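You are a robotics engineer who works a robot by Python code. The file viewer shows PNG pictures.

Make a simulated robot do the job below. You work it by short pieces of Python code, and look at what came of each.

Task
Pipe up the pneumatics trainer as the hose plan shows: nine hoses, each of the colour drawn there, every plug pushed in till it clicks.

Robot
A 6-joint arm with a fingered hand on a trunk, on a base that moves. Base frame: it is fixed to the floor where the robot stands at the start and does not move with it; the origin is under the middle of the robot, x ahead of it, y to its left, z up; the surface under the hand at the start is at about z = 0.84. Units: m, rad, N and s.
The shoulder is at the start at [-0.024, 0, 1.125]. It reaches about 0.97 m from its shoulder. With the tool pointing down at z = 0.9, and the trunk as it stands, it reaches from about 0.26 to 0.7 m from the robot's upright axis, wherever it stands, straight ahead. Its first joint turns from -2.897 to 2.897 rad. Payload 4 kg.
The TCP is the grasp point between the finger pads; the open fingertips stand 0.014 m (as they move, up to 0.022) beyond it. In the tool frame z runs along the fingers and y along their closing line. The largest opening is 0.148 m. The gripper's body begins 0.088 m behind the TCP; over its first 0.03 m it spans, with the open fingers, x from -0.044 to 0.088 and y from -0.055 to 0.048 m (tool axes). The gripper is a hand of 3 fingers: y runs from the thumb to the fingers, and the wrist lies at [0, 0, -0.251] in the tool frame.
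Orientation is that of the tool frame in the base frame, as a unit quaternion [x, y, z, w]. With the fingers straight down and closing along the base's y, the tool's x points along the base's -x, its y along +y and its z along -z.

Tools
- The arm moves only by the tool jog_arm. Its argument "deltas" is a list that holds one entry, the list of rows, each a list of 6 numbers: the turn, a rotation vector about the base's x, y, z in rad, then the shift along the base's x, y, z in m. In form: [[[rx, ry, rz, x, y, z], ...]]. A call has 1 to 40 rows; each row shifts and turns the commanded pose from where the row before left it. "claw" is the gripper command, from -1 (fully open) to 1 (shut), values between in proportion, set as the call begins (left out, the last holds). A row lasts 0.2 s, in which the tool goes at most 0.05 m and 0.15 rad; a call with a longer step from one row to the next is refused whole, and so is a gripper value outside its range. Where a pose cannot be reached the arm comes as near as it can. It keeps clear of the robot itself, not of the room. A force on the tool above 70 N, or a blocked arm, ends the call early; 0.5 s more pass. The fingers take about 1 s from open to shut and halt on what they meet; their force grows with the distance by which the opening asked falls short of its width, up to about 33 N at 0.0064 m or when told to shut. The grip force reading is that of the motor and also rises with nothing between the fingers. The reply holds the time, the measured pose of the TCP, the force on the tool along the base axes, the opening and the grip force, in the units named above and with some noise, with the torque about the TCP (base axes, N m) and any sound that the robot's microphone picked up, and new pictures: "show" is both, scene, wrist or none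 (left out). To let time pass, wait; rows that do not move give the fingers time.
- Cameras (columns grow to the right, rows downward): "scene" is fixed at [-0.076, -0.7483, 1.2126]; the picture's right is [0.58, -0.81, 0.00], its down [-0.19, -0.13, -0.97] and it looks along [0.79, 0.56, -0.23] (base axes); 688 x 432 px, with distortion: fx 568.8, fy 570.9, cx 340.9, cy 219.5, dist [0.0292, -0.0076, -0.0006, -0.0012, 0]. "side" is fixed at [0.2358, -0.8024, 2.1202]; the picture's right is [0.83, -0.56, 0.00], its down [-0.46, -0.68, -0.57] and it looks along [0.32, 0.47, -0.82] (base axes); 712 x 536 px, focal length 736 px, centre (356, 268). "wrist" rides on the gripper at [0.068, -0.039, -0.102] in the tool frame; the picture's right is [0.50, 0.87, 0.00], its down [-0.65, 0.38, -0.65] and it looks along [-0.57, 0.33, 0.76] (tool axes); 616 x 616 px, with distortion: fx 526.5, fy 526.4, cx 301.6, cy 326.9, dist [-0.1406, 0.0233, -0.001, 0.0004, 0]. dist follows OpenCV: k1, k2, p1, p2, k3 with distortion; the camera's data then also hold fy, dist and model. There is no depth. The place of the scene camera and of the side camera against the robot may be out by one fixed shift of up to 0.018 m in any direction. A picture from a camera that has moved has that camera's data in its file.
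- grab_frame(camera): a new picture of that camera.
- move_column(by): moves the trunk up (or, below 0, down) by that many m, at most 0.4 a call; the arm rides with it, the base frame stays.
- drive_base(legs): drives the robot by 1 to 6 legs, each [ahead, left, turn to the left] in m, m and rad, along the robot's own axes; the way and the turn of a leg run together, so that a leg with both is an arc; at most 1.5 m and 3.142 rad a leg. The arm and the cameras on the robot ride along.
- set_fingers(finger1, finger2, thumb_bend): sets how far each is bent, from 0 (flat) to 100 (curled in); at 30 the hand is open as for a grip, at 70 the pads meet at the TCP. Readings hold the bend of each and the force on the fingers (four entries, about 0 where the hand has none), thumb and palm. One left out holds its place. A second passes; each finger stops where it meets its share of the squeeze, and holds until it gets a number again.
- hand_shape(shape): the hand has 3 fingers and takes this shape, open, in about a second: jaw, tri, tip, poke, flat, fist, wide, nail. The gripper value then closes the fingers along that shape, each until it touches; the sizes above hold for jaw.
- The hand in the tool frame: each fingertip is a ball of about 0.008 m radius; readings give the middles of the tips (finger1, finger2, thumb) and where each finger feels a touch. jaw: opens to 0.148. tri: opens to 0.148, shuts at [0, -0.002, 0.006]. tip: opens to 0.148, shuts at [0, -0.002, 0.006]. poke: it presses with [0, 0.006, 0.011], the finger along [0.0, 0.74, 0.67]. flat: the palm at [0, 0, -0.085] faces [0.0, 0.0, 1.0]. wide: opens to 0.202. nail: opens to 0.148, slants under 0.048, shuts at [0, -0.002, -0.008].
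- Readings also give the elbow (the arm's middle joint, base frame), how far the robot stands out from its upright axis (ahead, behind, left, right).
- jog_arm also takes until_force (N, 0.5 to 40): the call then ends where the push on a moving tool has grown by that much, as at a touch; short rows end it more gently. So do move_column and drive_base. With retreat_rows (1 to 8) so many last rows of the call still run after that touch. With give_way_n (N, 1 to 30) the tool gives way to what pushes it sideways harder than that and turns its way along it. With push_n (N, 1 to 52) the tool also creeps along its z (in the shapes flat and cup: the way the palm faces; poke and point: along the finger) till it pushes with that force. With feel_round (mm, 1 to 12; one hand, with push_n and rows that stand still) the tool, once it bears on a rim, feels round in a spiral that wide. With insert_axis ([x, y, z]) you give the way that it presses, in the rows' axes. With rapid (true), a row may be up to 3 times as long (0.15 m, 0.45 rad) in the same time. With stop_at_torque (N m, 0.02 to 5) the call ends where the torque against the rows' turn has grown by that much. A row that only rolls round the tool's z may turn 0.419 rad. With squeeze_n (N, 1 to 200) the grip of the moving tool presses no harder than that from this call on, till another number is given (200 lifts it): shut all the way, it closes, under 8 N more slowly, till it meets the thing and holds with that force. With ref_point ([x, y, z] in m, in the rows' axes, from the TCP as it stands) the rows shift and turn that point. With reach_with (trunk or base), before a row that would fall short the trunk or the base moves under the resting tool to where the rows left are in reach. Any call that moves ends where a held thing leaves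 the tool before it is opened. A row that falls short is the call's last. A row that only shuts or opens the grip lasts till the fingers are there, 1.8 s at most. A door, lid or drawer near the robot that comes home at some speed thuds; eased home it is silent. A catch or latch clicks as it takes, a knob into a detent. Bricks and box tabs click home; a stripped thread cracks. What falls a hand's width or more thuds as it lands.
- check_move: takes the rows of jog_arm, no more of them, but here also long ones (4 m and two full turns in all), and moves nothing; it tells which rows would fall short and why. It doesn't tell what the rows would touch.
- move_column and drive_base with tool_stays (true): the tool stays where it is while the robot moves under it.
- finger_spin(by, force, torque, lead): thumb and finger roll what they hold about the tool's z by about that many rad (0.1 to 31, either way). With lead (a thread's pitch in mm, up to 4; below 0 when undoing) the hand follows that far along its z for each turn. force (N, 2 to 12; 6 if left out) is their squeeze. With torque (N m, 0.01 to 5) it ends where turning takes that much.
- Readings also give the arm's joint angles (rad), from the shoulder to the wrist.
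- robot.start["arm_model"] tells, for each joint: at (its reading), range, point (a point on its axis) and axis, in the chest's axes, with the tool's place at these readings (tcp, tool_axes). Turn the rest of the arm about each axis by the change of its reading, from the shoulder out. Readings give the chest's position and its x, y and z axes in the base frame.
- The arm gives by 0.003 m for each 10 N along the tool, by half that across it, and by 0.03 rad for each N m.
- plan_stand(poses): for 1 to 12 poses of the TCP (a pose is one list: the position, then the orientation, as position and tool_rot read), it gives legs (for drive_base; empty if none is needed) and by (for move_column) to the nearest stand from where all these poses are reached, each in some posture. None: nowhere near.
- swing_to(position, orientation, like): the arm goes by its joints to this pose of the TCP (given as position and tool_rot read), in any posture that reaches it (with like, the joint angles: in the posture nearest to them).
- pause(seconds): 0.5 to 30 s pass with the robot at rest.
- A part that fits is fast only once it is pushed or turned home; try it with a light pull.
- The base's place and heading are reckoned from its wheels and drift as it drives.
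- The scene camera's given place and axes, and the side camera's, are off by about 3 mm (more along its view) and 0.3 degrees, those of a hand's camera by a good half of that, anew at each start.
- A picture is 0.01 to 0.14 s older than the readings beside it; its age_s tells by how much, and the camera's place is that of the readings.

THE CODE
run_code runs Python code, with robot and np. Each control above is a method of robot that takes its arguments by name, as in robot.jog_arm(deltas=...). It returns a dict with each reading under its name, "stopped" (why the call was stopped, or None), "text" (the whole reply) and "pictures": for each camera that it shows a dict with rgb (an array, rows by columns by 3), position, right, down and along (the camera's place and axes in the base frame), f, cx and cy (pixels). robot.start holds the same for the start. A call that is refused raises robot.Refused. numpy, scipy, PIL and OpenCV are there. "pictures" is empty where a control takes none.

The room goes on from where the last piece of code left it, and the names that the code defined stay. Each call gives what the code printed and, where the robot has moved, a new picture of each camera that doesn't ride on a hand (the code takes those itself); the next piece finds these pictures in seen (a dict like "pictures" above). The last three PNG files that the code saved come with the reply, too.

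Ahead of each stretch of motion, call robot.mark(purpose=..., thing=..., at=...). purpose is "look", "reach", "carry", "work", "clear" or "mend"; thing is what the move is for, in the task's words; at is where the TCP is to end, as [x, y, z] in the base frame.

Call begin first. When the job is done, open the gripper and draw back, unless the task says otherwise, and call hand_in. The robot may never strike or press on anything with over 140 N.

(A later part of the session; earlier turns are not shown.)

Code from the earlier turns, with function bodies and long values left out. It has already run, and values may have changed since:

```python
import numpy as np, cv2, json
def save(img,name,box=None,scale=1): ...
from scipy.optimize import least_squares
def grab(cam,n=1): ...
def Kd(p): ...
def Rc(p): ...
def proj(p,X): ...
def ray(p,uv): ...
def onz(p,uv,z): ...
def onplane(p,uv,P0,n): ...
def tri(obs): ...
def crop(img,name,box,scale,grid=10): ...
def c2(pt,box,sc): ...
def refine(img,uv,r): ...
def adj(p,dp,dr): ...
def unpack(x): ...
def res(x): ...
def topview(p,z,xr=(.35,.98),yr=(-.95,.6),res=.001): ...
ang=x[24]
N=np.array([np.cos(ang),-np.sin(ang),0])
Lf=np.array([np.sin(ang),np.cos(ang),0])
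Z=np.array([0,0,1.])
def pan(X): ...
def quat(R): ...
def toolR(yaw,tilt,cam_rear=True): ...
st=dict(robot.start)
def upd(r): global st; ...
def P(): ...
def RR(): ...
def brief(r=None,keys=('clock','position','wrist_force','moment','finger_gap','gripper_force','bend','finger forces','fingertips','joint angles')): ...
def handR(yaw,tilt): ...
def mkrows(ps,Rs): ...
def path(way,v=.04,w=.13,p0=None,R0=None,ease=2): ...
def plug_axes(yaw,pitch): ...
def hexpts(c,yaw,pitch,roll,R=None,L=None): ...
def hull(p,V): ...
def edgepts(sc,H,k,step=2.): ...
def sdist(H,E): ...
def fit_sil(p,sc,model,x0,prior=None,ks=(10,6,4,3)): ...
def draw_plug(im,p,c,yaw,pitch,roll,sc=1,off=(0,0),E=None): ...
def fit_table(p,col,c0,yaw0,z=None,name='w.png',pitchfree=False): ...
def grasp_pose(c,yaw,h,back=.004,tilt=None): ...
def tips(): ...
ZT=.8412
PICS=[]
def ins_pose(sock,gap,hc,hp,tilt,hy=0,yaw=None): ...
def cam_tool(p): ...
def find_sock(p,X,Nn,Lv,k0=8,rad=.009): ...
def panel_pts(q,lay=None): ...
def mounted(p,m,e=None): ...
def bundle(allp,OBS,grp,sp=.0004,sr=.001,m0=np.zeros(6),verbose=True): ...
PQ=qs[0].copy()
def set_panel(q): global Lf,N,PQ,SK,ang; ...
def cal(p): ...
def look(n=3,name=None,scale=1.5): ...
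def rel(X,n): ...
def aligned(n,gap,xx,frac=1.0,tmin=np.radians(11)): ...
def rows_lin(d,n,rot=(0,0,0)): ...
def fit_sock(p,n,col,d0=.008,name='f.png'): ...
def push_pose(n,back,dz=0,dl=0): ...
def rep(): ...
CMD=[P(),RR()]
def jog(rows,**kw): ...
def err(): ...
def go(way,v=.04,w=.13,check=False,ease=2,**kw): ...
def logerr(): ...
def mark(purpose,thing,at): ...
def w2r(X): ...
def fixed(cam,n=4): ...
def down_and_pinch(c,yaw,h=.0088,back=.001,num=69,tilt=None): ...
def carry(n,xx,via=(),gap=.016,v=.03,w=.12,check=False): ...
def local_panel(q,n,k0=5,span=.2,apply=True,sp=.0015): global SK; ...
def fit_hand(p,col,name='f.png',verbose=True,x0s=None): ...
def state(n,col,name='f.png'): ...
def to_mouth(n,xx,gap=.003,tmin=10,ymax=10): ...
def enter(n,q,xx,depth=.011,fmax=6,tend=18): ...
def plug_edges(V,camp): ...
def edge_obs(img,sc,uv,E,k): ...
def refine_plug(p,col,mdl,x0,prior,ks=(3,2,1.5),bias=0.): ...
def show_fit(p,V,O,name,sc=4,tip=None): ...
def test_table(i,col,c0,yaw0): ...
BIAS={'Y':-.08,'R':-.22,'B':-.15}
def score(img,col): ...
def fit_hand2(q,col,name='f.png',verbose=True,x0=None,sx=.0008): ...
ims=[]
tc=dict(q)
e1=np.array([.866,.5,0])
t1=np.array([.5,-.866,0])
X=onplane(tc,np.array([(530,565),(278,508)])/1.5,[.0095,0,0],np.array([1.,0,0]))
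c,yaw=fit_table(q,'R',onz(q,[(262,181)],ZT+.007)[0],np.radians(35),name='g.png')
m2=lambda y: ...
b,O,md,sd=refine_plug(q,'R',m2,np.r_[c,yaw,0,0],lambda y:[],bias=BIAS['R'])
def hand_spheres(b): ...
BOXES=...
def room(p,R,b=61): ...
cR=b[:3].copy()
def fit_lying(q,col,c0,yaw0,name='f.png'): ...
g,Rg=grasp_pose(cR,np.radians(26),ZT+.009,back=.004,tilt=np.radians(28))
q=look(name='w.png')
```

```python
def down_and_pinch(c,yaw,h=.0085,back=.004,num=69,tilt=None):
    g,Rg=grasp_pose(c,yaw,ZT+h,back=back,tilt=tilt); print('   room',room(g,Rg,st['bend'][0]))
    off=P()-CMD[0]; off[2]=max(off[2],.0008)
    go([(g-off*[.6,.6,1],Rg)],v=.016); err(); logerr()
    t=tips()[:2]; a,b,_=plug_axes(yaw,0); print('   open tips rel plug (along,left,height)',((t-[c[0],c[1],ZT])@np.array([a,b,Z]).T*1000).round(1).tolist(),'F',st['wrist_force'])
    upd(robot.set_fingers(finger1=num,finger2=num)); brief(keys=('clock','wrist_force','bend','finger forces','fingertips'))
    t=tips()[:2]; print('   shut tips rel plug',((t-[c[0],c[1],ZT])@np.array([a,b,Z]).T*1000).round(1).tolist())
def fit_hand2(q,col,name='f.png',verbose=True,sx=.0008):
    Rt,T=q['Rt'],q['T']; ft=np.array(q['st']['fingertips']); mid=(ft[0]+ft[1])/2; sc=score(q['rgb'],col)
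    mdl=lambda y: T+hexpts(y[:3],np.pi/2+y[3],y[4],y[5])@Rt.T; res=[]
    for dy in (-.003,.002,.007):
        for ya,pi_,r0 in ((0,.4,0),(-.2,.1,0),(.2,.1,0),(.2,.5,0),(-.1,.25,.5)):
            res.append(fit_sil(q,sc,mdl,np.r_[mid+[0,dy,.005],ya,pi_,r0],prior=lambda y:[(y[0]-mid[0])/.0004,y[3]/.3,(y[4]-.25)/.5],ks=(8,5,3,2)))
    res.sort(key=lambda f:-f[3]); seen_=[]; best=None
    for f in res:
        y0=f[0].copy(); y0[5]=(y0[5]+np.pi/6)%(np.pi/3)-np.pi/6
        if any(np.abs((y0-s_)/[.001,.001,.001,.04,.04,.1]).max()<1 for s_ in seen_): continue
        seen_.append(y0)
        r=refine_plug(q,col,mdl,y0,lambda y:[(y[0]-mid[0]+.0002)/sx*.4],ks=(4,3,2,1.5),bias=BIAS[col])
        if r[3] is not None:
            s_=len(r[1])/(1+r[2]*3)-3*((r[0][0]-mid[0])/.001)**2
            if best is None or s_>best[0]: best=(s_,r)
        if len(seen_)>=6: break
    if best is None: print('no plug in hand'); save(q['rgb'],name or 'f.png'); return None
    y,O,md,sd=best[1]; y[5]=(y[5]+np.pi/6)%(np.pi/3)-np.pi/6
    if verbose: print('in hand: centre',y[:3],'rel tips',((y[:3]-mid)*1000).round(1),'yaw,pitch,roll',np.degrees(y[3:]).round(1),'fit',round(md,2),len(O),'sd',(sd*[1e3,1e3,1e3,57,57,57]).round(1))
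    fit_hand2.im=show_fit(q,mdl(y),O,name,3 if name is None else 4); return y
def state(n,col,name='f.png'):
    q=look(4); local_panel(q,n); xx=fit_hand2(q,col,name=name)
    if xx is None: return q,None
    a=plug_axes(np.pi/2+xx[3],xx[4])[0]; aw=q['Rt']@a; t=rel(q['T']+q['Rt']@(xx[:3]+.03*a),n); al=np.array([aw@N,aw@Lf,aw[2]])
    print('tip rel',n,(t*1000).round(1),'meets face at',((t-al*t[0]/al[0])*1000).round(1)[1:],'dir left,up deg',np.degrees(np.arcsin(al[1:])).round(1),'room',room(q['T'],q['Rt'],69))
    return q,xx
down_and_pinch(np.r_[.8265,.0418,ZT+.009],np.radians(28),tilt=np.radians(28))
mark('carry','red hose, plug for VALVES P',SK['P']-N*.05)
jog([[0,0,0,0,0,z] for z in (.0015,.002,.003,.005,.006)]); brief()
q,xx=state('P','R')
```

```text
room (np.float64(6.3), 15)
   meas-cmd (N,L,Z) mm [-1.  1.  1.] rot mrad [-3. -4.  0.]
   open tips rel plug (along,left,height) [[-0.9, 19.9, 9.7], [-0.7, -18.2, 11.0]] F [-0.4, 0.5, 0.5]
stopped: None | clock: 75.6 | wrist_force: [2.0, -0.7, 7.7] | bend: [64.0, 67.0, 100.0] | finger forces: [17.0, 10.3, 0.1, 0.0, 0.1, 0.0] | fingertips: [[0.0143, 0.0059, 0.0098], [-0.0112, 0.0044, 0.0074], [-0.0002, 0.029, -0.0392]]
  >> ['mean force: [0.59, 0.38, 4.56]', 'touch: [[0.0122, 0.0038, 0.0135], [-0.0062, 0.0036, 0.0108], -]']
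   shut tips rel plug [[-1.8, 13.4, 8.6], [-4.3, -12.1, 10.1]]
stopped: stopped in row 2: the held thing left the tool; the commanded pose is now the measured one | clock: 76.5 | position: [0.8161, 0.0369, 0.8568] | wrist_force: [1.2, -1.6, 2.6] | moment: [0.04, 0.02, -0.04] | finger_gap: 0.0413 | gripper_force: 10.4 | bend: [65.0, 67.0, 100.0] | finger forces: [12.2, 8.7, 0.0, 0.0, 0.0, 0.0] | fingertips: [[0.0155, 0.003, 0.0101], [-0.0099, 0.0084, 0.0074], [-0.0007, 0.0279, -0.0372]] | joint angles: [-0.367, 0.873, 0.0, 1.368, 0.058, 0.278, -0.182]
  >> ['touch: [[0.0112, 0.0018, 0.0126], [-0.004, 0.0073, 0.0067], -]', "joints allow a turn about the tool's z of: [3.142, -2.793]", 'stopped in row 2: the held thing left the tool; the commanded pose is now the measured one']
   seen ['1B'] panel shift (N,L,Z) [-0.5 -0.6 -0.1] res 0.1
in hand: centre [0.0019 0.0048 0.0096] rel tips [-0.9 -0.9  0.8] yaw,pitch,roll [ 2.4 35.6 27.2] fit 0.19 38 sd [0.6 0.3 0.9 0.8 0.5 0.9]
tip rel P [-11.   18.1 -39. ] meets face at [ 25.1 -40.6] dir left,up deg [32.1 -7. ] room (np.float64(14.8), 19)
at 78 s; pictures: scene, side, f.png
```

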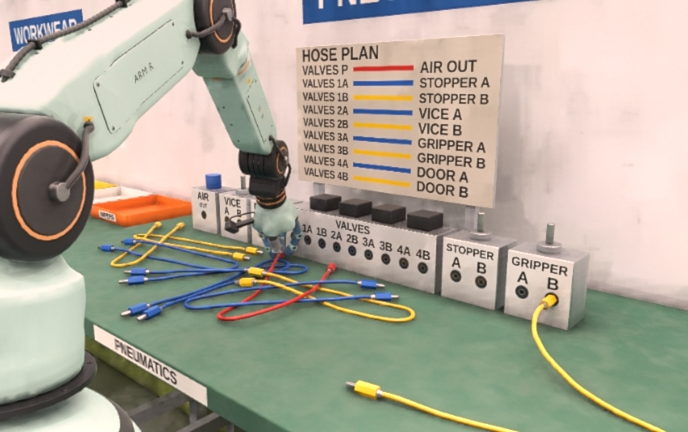

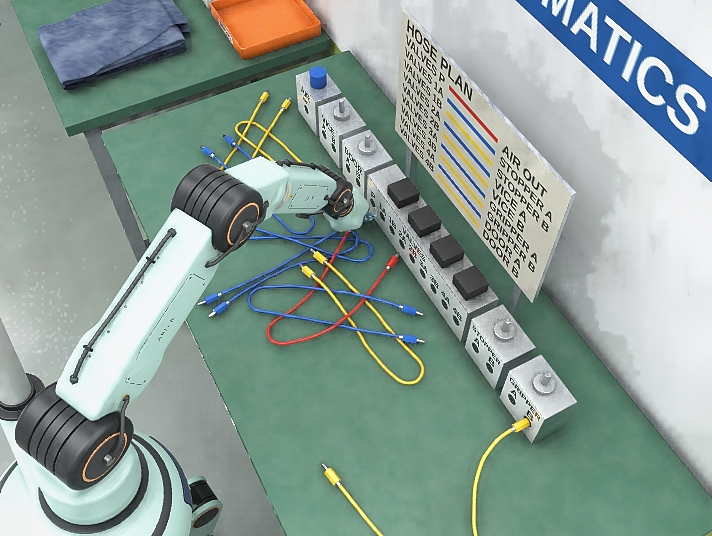

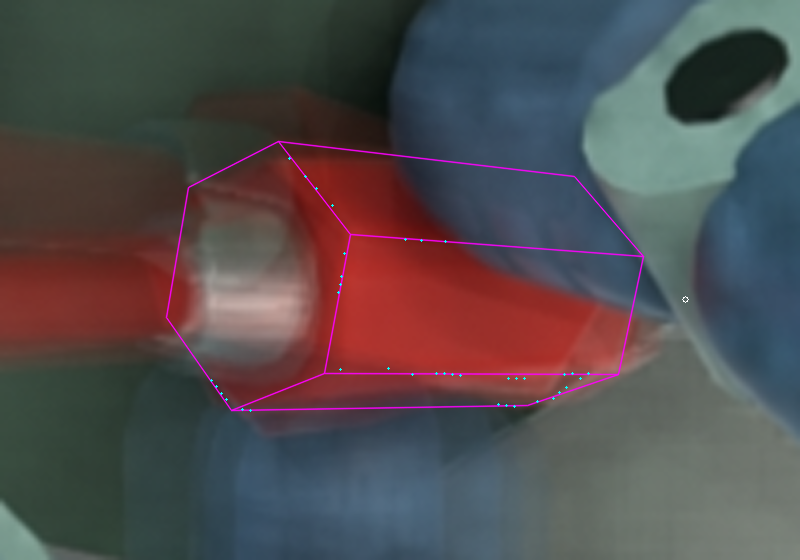

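```python
ims=[]
for i in range(4):
    upd(robot.pause(seconds=.5)); brief(keys=('clock','wrist_force','bend','finger forces','fingertips'))
    q=look(1); ims.append(crop(q['rgb'],None,(200,170,440,350),2.5,0))
save(np.vstack([np.hstack(ims[:2]),np.hstack(ims[2:])]),'f.png')
```

```text
stopped: None | clock: 78.1 | wrist_force: [-0.3, -0.7, 3.7] | bend: [65.0, 69.0, 100.0] | finger forces: [11.6, 7.9, 0.0, 0.1, 0.1, 0.1] | fingertips: [[0.0143, 0.0041, 0.01], [-0.0083, 0.0086, 0.0043], [0.0001, 0.0289, -0.038]]
  >> ['mean force: [-0.3, -0.07, 3.71]', 'touch: [[0.0133, 0.0035, 0.0121], [-0.002, 0.0079, 0.0053], -]']
stopped: None | clock: 78.6 | wrist_force: [-0.5, 0.5, 3.9] | bend: [65.0, 69.0, 100.0] | finger forces: [11.6, 8.0, 0.0, 0.1, 0.0, 0.0] | fingertips: [[0.0143, 0.0041, 0.01], [-0.0083, 0.0086, 0.0043], [0.0007, 0.029, -0.0384]]
  >> ['mean force: [-0.15, -0.16, 3.39]', 'touch: [[0.0129, 0.003, 0.0117], [-0.0024, 0.0073, 0.0046], -]']
stopped: None | clock: 79.1 | wrist_force: [0.0, -0.8, 3.1] | bend: [65.0, 69.0, 100.0] | finger forces: [11.6, 7.9, 0.1, 0.0, 0.0, 0.0] | fingertips: [[0.0143, 0.0041, 0.01], [-0.0083, 0.0086, 0.0043], [0.0004, 0.0289, -0.0383]]
  >> ['mean force: [-0.71, -0.1, 3.57]', 'touch: [[0.013, 0.0029, 0.0117], [-0.0026, 0.0083, 0.0043], -]']
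stopped: None | clock: 79.6 | wrist_force: [-0.6, 0.0, 3.8] | bend: [65.0, 69.0, 100.0] | finger forces: [11.6, 8.0, 0.0, 0.0, 0.1, 0.0] | fingertips: [[0.0143, 0.0041, 0.01], [-0.0083, 0.0086, 0.0043], [-0.0002, 0.0289, -0.04]]
  >> ['mean force: [-0.4, 0.1, 3.5]', 'touch: [[0.0128, 0.0037, 0.0119], [-0.0018, 0.0077, 0.005], -]']
at 80 s; pictures: scene, side, f.png
```

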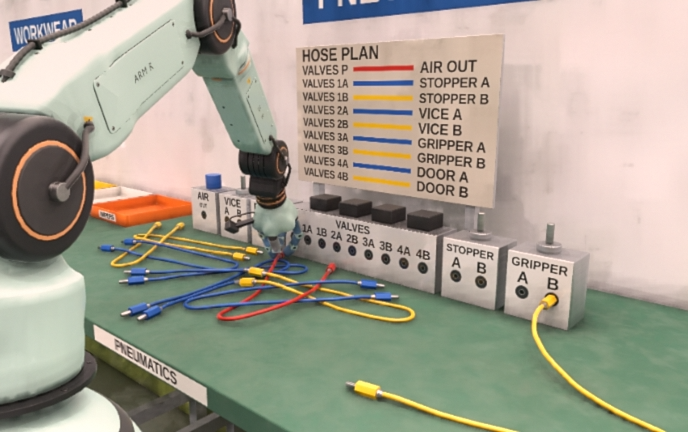

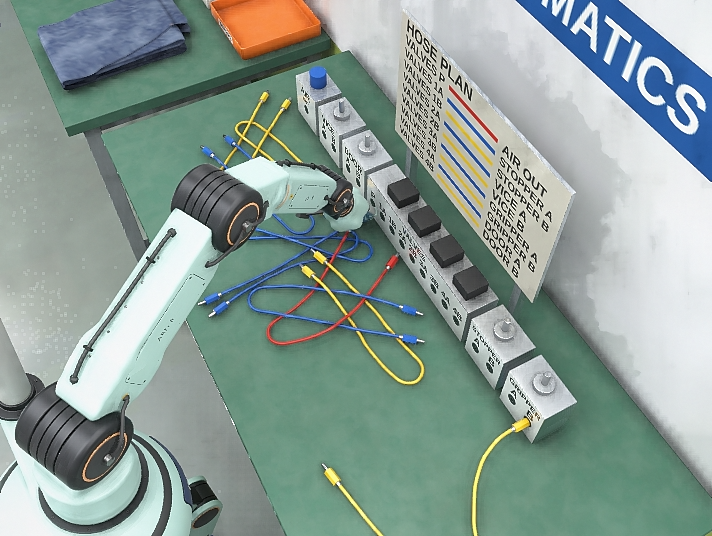

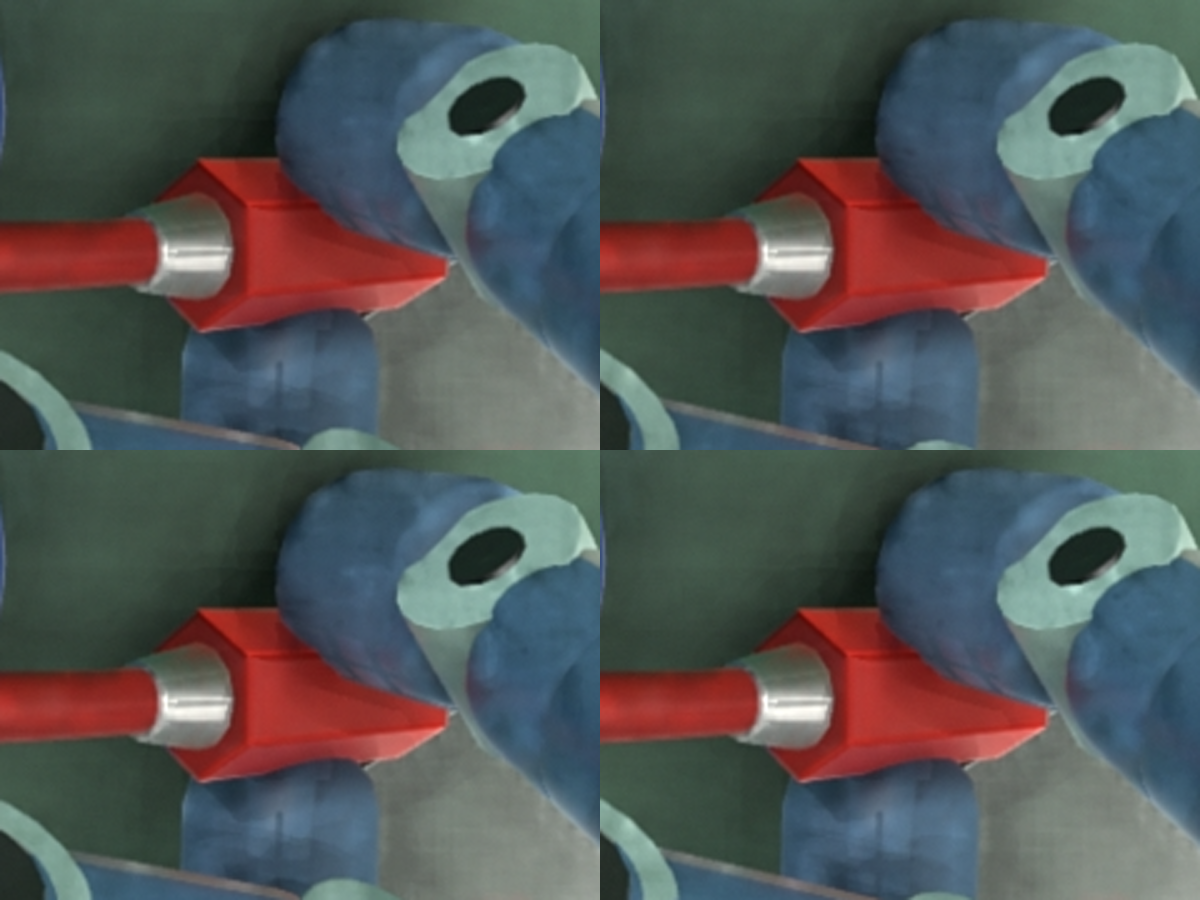

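```python
jog([[0,0,0,0,0,z] for z in (.002,.004,.007,.009,.006)]); brief()
q,xx=state('P','R')
```

```text
stopped: None | clock: 81.1 | position: [0.8151, 0.0361, 0.8835] | wrist_force: [-0.5, -0.5, -0.3] | moment: [-0.01, -0.03, 0.0] | finger_gap: 0.0417 | gripper_force: 7.7 | bend: [65.0, 69.0, 100.0] | finger forces: [7.6, 7.5, 0.1, 0.1, 0.1, 0.0] | fingertips: [[0.015, 0.0019, 0.0092], [-0.0076, 0.0091, 0.0039], [0.0, 0.029, -0.0379]] | joint angles: [-0.37, 0.826, 0.0, 1.382, 0.042, 0.316, -0.166]
  >> ['touch: [[0.0113, 0.0029, 0.0083], [-0.0011, 0.0086, 0.0045], -]', "joints allow a turn about the tool's z of: [3.142, -2.793]"]
   seen ['DB'] panel shift (N,L,Z) [-0.9  0.8 -0.3] res 0.1
in hand: centre [0.0031 0.0054 0.0077] rel tips [-0.6 -0.1  1.2] yaw,pitch,roll [-14.7  28.5  21.8] fit 0.11 98 sd [0.2 0.1 0.2 0.3 0.3 0.4]
tip rel P [-19.2  24.5  -7.4] meets face at [45.3 -7.7] dir left,up deg [47.2 -0.7] room (np.float64(17.6), 19)
at 83 s; pictures: scene, side, f.png
```

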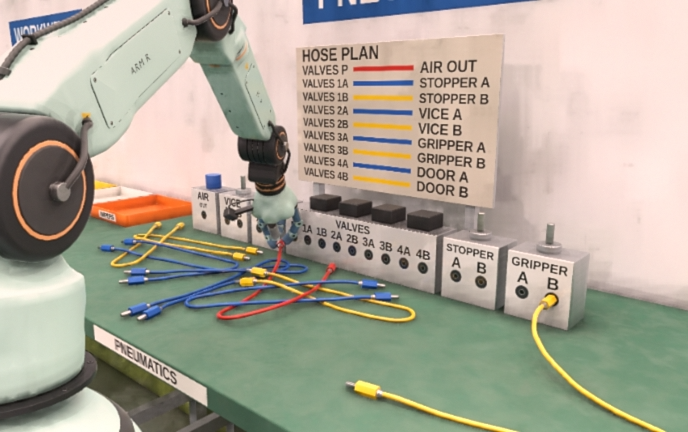

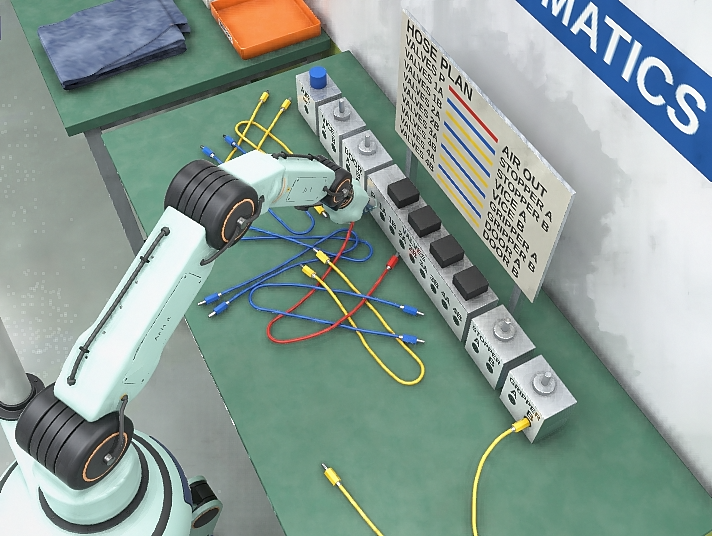

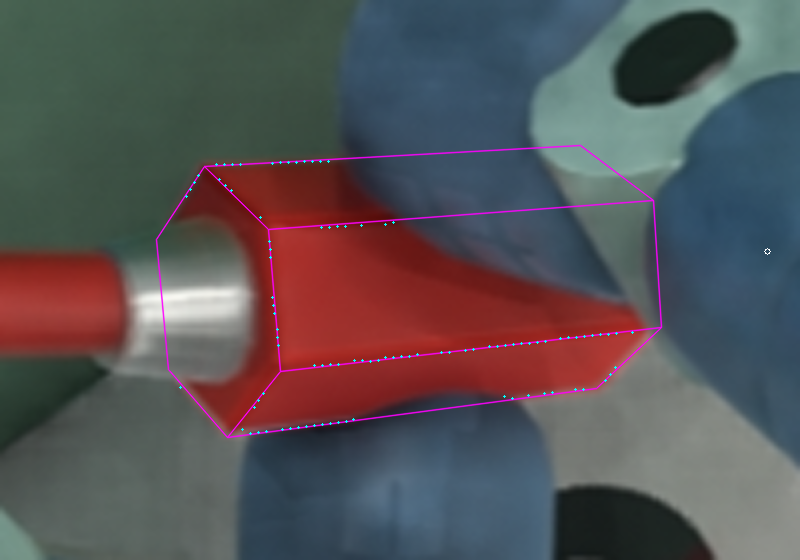

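```python
def align_R(n,xx,depth=.007,minroom=3.5,tmax=30):
    a=plug_axes(np.pi/2+xx[3],xx[4])[0]
    o=least_squares(lambda u: handR(-ang+u[0],u[1])@a-N,[xx[3],xx[4]]).x; o[1]=min(o[1],np.radians(tmax)); nom=np.array([0,max(o[1],np.radians(22))])
    for k in np.linspace(0,1,21):
        u=o*(1-k)+nom*k; R=handR(-ang+u[0],u[1]); p=SK[n]+N*(depth-.03)-R@xx[:3]
        if room(p,R,68)[0]>=minroom: break
    return R,np.degrees(u).round(1),np.degrees(np.arcsin([R@a@Lf,(R@a)[2]])).round(1)
def mouth_pose(n,xx,gap,R):
    a=plug_axes(np.pi/2+xx[3],xx[4])[0]; aw=R@a
    return SK[n]-aw*gap/(aw@N)-R@(xx[:3]+.030*a)
R1,u,mis=align_R('P',xx); print(u,mis)
off=P()-CMD[0]
way=[(mouth_pose('P',xx,.014,R1),R1),(mouth_pose('P',xx,.006,R1),R1)]
go(way,v=.015,w=.12,check=True)
go(way,v=.015,w=.12); brief(); err(); logerr()
q,xx=state('P','R')
```

```text
[-12.9  29.3] [0. 0.]
10 rows every row is in reach
fingertips at the last pose, as now bent (base frame): [[0.821, 0.053, 0.878], [0.823, 0.03, 0.888], [0.82, 0.039, 0.935]]
stopped: None | clock: 89.0 | position: [0.8145, 0.0418, 0.8863] | wrist_force: [-0.9, 0.4, -0.1] | moment: [-0.01, 0.02, 0.02] | finger_gap: 0.041 | gripper_force: 7.2 | bend: [70.0, 68.0, 100.0] | finger forces: [7.1, 7.1, 0.0, 0.0, 0.0, 0.1] | fingertips: [[0.0104, -0.0041, 0.0074], [-0.0061, 0.0151, 0.0051], [-0.0002, 0.0282, -0.0373]] | joint angles: [-0.524, 0.92, 0.0, 1.189, -0.724, 0.7, 1.361]
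  >> ['touch: [[0.0076, 0.0013, 0.0051], [-0.0028, 0.0107, 0.0045], -]', "joints allow a turn about the tool's z of: [1.571, -4.363]"]
   meas-cmd (N,L,Z) mm [ 0.3  0.9 -2.5] rot mrad [-0.  4.  0.]
   seen ['DB', '2B'] panel shift (N,L,Z) [-0.8  0.   0.8] res 1.3
in hand: centre [0.0008 0.0063 0.0076] rel tips [-1.4  0.8  1.4] yaw,pitch,roll [-47.1  19.9 -27.4] fit 0.07 62 sd [0.3 0.1 0.4 0.3 0.3 0.4]
tip rel P [-9.8 14.9 -3.2] meets face at [20.7 -3.1] dir left,up deg [30.7  0.7] room (np.float64(25.7), 3)
at 89 s; pictures: scene, side, f.png
```

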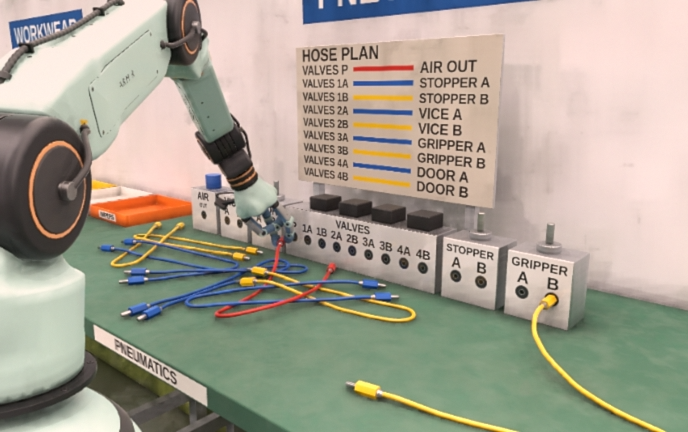

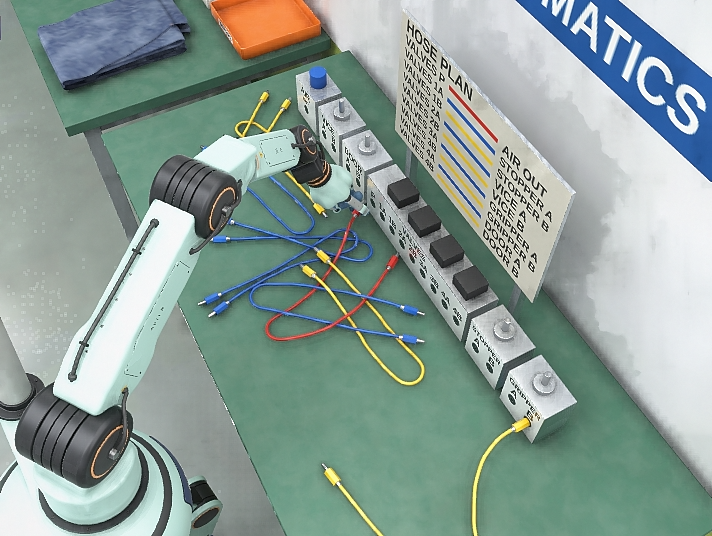

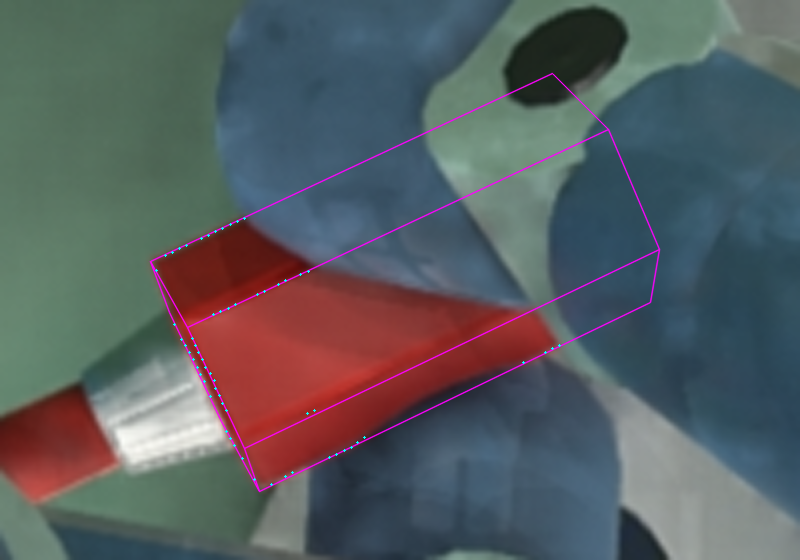

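```python
upd(robot.set_fingers(finger1=68,finger2=68)); brief()
q,xx=state('P','R')
```

```text
stopped: None | clock: 90.4 | position: [0.8146, 0.0418, 0.8866] | wrist_force: [0.3, 0.2, -0.1] | moment: [-0.02, 0.0, 0.0] | finger_gap: 0.0422 | gripper_force: 0.0 | bend: [70.0, 67.0, 100.0] | finger forces: [0.0, 0.0, 0.0, 0.0, 0.0, 0.0] | fingertips: [[0.0111, -0.0051, 0.0057], [-0.0098, 0.0106, 0.0058], [0.0, 0.0289, -0.0385]] | joint angles: [-0.524, 0.918, 0.0, 1.19, -0.726, 0.698, 1.36]
  >> ['mean force: [-0.1, -0.15, -0.44]']
   seen ['DB', '2A', '2B'] panel shift (N,L,Z) [-1.   0.   0.9] res 0.8
no plug in hand
at 91 s; pictures: scene, side, f.png
```

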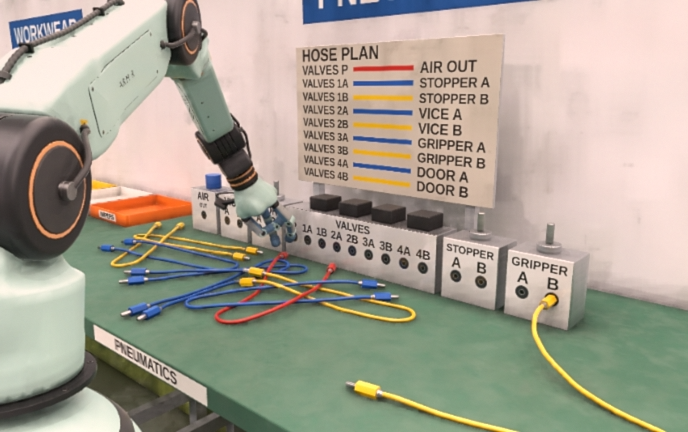

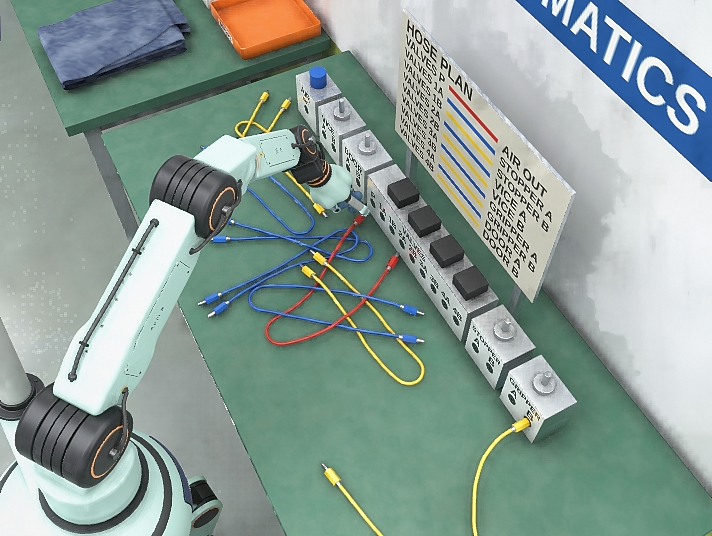

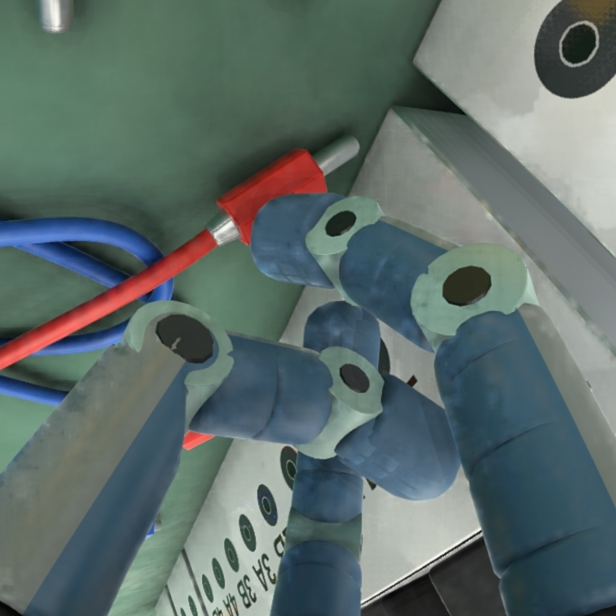

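```python
for i in range(3):
    upd(robot.pause(seconds=1)); brief(keys=('clock','bend','finger forces','fingertips'))
print(st['text'])
```

```text
stopped: None | clock: 91.6 | bend: [73.0, 68.0, 100.0] | finger forces: [0.0, 0.0, 0.1, 0.0, 0.0, 0.0] | fingertips: [[0.0057, -0.0084, 0.0028], [-0.0093, 0.0065, 0.0056], [0.0, 0.0289, -0.0385]]
  >> ['mean force: [-0.04, -0.01, -0.27]']
stopped: None | clock: 92.6 | bend: [73.0, 68.0, 100.0] | finger forces: [0.0, 0.0, 0.0, 0.1, 0.0, 0.1] | fingertips: [[0.0057, -0.0084, 0.0028], [-0.0093, 0.0065, 0.0056], [0.0, 0.0289, -0.0385]]
  >> ['mean force: [-0.19, 0.28, 0.05]']
stopped: None | clock: 93.6 | bend: [73.0, 68.0, 100.0] | finger forces: [0.0, 0.1, 0.0, 0.0, 0.0, 0.0] | fingertips: [[0.0057, -0.0084, 0.0028], [-0.0093, 0.0065, 0.0056], [0.0, 0.0289, -0.0385]]
  >> ['mean force: [0.26, -0.1, 0.32]']
clock: 93.6
position: [0.8145, 0.0417, 0.8865]
tool_rot: [0.789, 0.561, 0.145, 0.205]
wrist_force: [-0.1, -0.3, 0.9]
mean force: [0.26, -0.1, 0.32]
moment: [-0.02, 0.05, 0.01]
finger_gap: 0.0414
gripper_force: 0.1
shape: fingers
bend: [73.0, 68.0, 100.0]
finger forces: [0.0, 0.1, 0.0, 0.0, 0.0, 0.0]
fingertips: [[0.0057, -0.0084, 0.0028], [-0.0093, 0.0065, 0.0056], [0.0, 0.0289, -0.0385]]
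joint angles: [-0.524, 0.918, 0.0, 1.19, -0.726, 0.698, 1.361]
elbow: [0.4474, -0.0784, 1.283]
trunk travel left (down, up): [-0.275, 0.042]
robot x, y, heading: [0.1708, -0.2428, 0.005]
stands out: [0.665, 0.278, 0.4, 0.26]
chest position: [0.1174, -0.2394, 1.1295]
chest axes: [[0.9912, 0.0043, -0.1322], [-0.0043, 1.0, 0.0], [0.1322, 0.0006, 0.9912]]
at 94 s; pictures: scene, side
```

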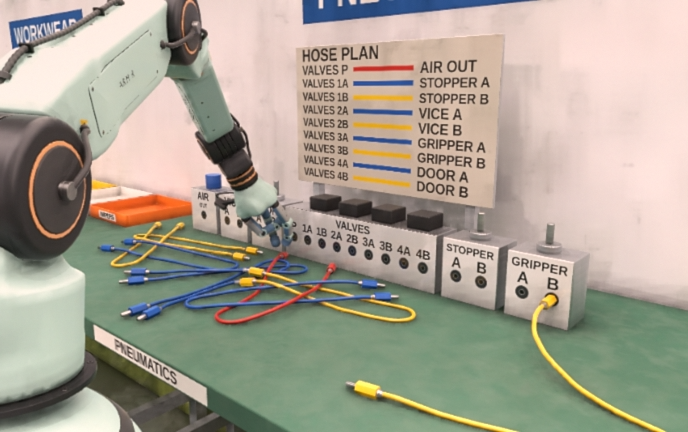

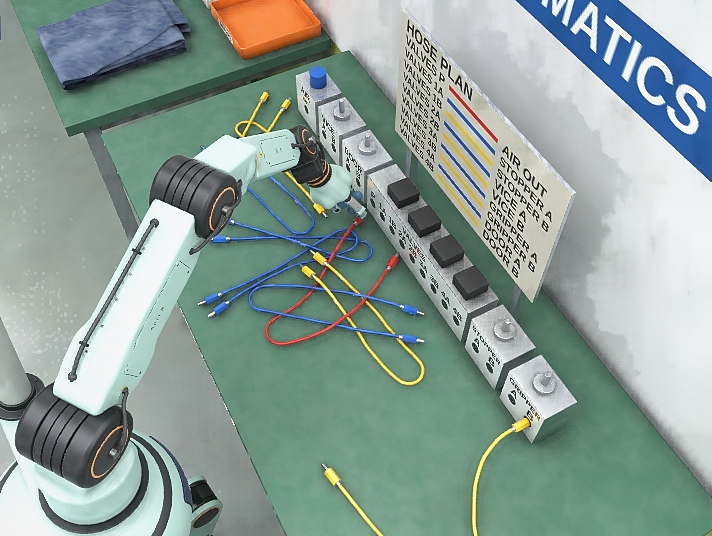

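```python
q=look(); c0=onz(q,[(272,195)],ZT+.009)[0]; print(c0)
g,Rg=grasp_pose(c0,np.radians(26),ZT+.01,back=.003,tilt=np.radians(27)); print(room(g,Rg,62),room(g+Z*.03,Rg,62))
mark('mend','red hose, first plug',g); CMD[:]=[P(),RR()]
upd(robot.set_fingers(finger1=62,finger2=62)); brief()
go([(g+Z*.033-N*.003,Rg)],v=.02); brief(); err(); logerr()
q=look(name='w.png'); y=fit_lying(q,'R',c0,np.radians(30))
```

```text
[0.8243 0.0399 0.8502]
(np.float64(8.2), 15) (np.float64(8.2), 15)
stopped: None | clock: 94.5 | position: [0.8145, 0.0417, 0.8865] | wrist_force: [-0.7, -0.1, 0.3] | moment: [-0.01, 0.04, 0.01] | finger_gap: 0.0368 | gripper_force: 0.1 | bend: [62.0, 62.0, 100.0] | finger forces: [0.0, 0.1, 0.0, 0.0, 0.1, 0.0] | fingertips: [[0.0186, 0.0112, 0.0057], [-0.0193, 0.0111, 0.0056], [0.0, 0.0289, -0.0385]] | joint angles: [-0.524, 0.918, 0.0, 1.19, -0.726, 0.698, 1.361]
  >> ['mean force: [-0.21, -0.12, 0.19]']
stopped: None | clock: 96.6 | position: [0.8086, 0.0344, 0.8869] | wrist_force: [-1.4, 0.3, -0.4] | moment: [0.01, 0.0, 0.01] | finger_gap: 0.0361 | gripper_force: 0.1 | bend: [62.0, 62.0, 100.0] | finger forces: [0.0, 0.1, 0.1, 0.0, 0.0, 0.1] | fingertips: [[0.019, 0.012, 0.0059], [-0.0193, 0.0111, 0.0056], [-0.0003, 0.0292, -0.0393]] | joint angles: [-0.379, 0.81, 0.0, 1.391, -0.042, 0.346, -0.051]
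  >> ["joints allow a turn about the tool's z of: [2.967, -2.967]"]
   meas-cmd (N,L,Z) mm [-1.5 -0.6  0.8] rot mrad [-4. -7. -2.]
plug [0.8254 0.0398 0.8477] height 6.5 yaw,pitch,roll [27.6 -7.7  2.1] fit 0.11 107
at 97 s; pictures: scene, side, w.png, f.png
```

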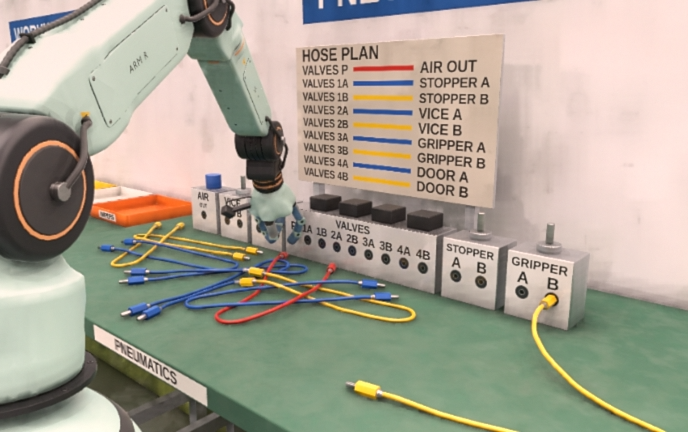

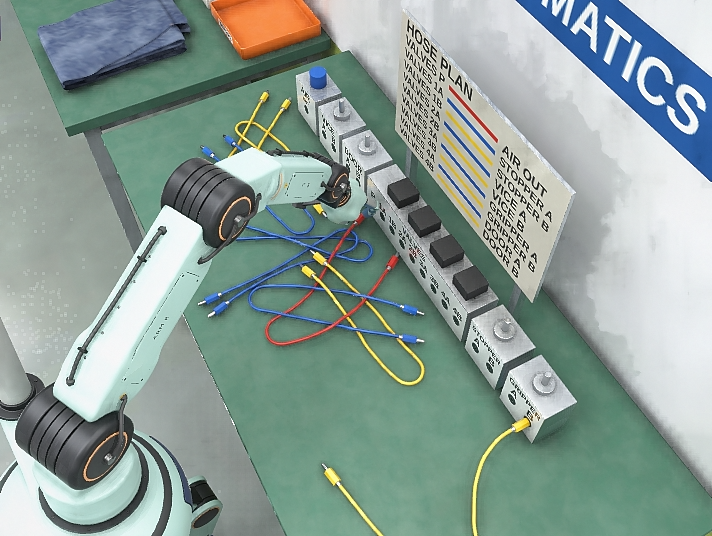

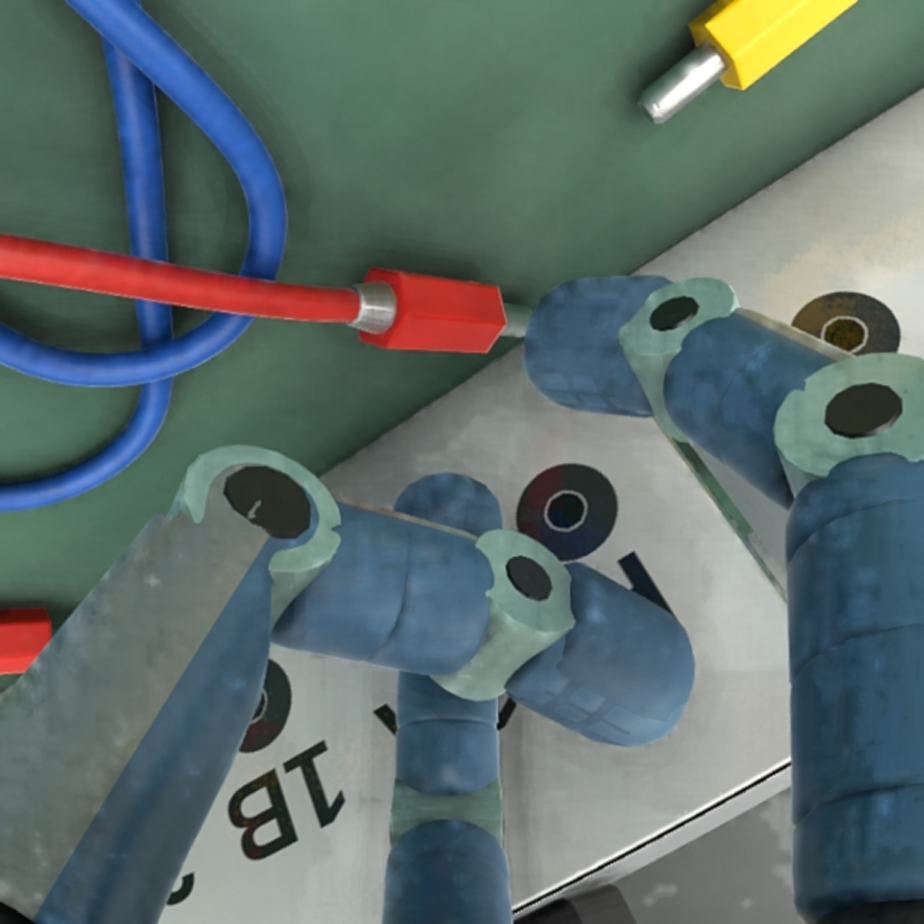

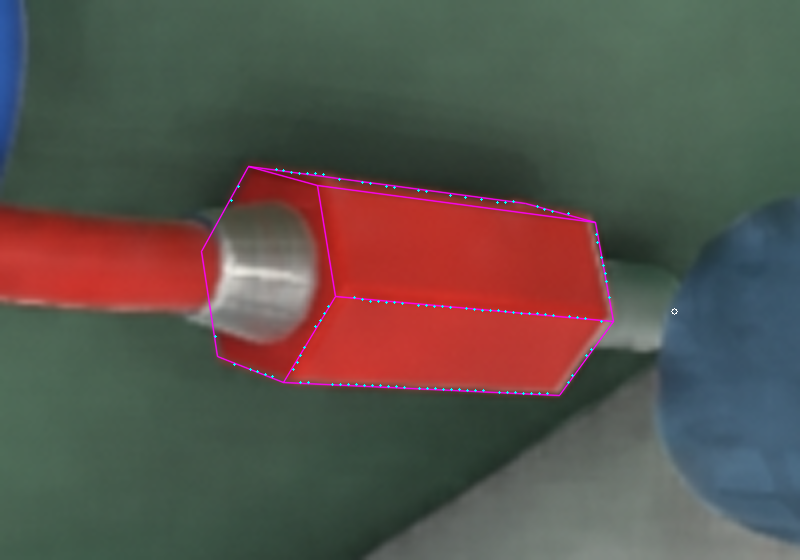

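```python
def rest_h(y): 
    r=(y[5]+np.pi/6)%(np.pi/3)-np.pi/6
    return .008*np.cos(np.pi/6-abs(r))*np.cos(y[4])+.014*abs(np.sin(y[4]))
def seat(q,y):
    """slide a fitted plug along the line of sight until it rests on the bench"""
    v=y[:3]-q['position']; h=rest_h(y); y=y.copy(); y[:3]=y[:3]+v*((ZT+h-y[2])/v[2]); print('   seated',y[:3],'axis height',round(h*1000,1)); return y
y=seat(q,y)
down_and_pinch(y[:3],y[3],h=.0108,back=.002,tilt=np.radians(27))
mark('carry','red hose, plug for VALVES P',SK['P']-N*.05)
jog([[0,0,0,0,0,z] for z in (.0015,.002,.003,.005,.008,.008)]); brief()
q,xx=state('P','R')
```

```text
seated [0.823  0.0402 0.8501] axis height 8.9
   room (np.float64(7.6), 19)
   meas-cmd (N,L,Z) mm [-0.  -1.3 -0.3] rot mrad [-5. -2.  0.]
   open tips rel plug (along,left,height) [[2.1, 17.7, 11.7], [1.2, -20.6, 11.7]] F [0.1, -0.1, -0.1]
stopped: None | clock: 99.0 | wrist_force: [1.4, 1.1, 4.1] | bend: [65.0, 66.0, 100.0] | finger forces: [9.3, 8.8, 0.0, 0.0, 0.0, 0.0] | fingertips: [[0.0138, 0.0059, 0.009], [-0.013, 0.0048, 0.01], [-0.0003, 0.0292, -0.0393]]
  >> ['mean force: [0.78, 0.27, 2.39]', 'touch: [[0.0096, 0.004, 0.012], [-0.0082, 0.0035, 0.0109], -]']
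   shut tips rel plug [[-2.6, 12.9, 9.5], [-3.1, -14.0, 8.3]]
stopped: stopped in row 6: the held thing left the tool; the commanded pose is now the measured one | clock: 101.1 | position: [0.8136, 0.0328, 0.8799] | wrist_force: [0.0, -0.2, -0.3] | moment: [0.0, -0.01, 0.04] | finger_gap: 0.0373 | gripper_force: 0.0 | bend: [70.0, 71.0, 100.0] | finger forces: [0.1, 0.1, 0.0, 0.0, 0.0, 0.0] | fingertips: [[0.0059, 0.0029, 0.0061], [-0.0052, 0.0023, 0.0056], [-0.0002, 0.0287, -0.039]] | joint angles: [-0.37, 0.831, 0.0, 1.363, 0.009, 0.356, -0.131]
  >> ["joints allow a turn about the tool's z of: [3.142, -2.793]", 'stopped in row 6: the held thing left the tool; the commanded pose is now the measured one']
   seen ['DB', 'P'] panel shift (N,L,Z) [-1.7  1.3  0.5] res 1.1
no plug in hand
at 101 s; pictures: scene, side, f.png
```

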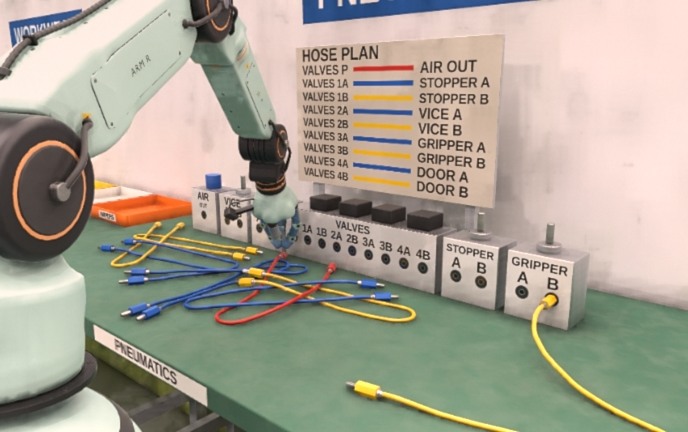

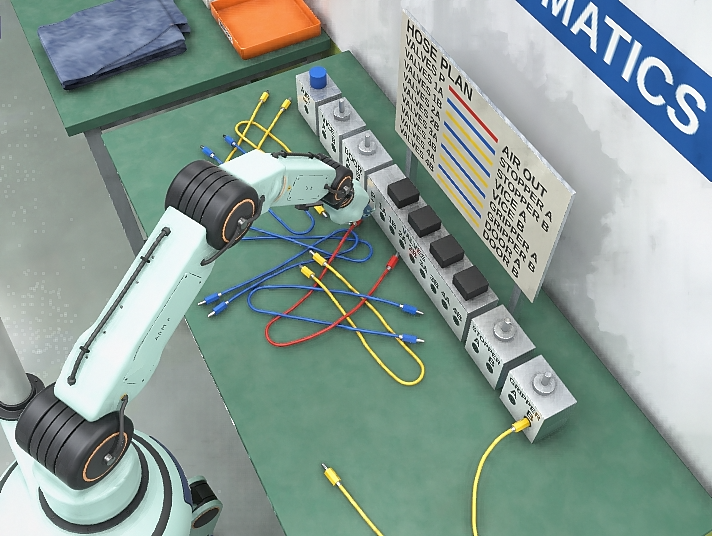

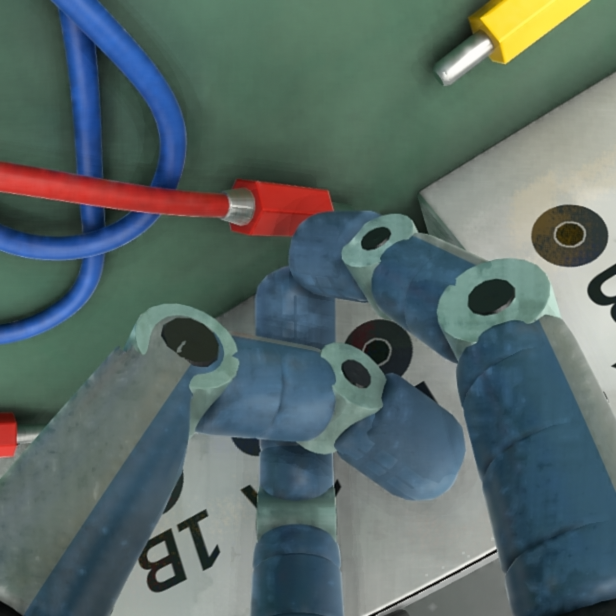

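```python
mark('mend','red hose, first plug',g)
upd(robot.set_fingers(finger1=62,finger2=62))
q=look(); y=fit_lying(q,'R',y[:3],y[3],name='g.png'); y=seat(q,y)
down_and_pinch(y[:3],y[3],h=.0098,back=.003,num=66.5,tilt=np.radians(27))
q=look(); xx=fit_hand2(q,'R')
```

```text
plug [0.8224 0.0405 0.8491] height 7.9 yaw,pitch,roll [29.6 -8.2  0.1] fit 0.06 115
   seated [0.8213 0.0407 0.8501] axis height 8.9
   room (np.float64(8.6), 19)
   meas-cmd (N,L,Z) mm [-0.8 -0.1  2.4] rot mrad [-7. -1. -6.]
   open tips rel plug (along,left,height) [[-0.5, 20.8, 13.4], [-0.2, -19.1, 13.2]] F [-1.0, -0.4, -0.6]
stopped: None | clock: 104.4 | wrist_force: [0.6, 0.4, 0.4] | bend: [66.0, 66.0, 100.0] | finger forces: [3.7, 3.5, 0.0, 0.0, 0.0, 0.0] | fingertips: [[0.0131, 0.0072, 0.0063], [-0.0149, 0.0064, 0.0072], [0.0001, 0.0285, -0.0379]]
  >> ['mean force: [0.29, -0.06, 0.4]', 'touch: [[0.0078, 0.0071, 0.0078], [-0.009, 0.0063, 0.0078], -]']
   shut tips rel plug [[-3.7, 13.4, 11.3], [-4.2, -14.6, 10.2]]
in hand: centre [0.0001 0.0073 0.006 ] rel tips [ 1.   0.5 -0.8] yaw,pitch,roll [-1.7 34.5  6. ] fit 0.1 116 sd [0.1 0.1 0.2 0.2 0.2 0.4]
at 105 s; pictures: scene, side, g.png, f.png
```

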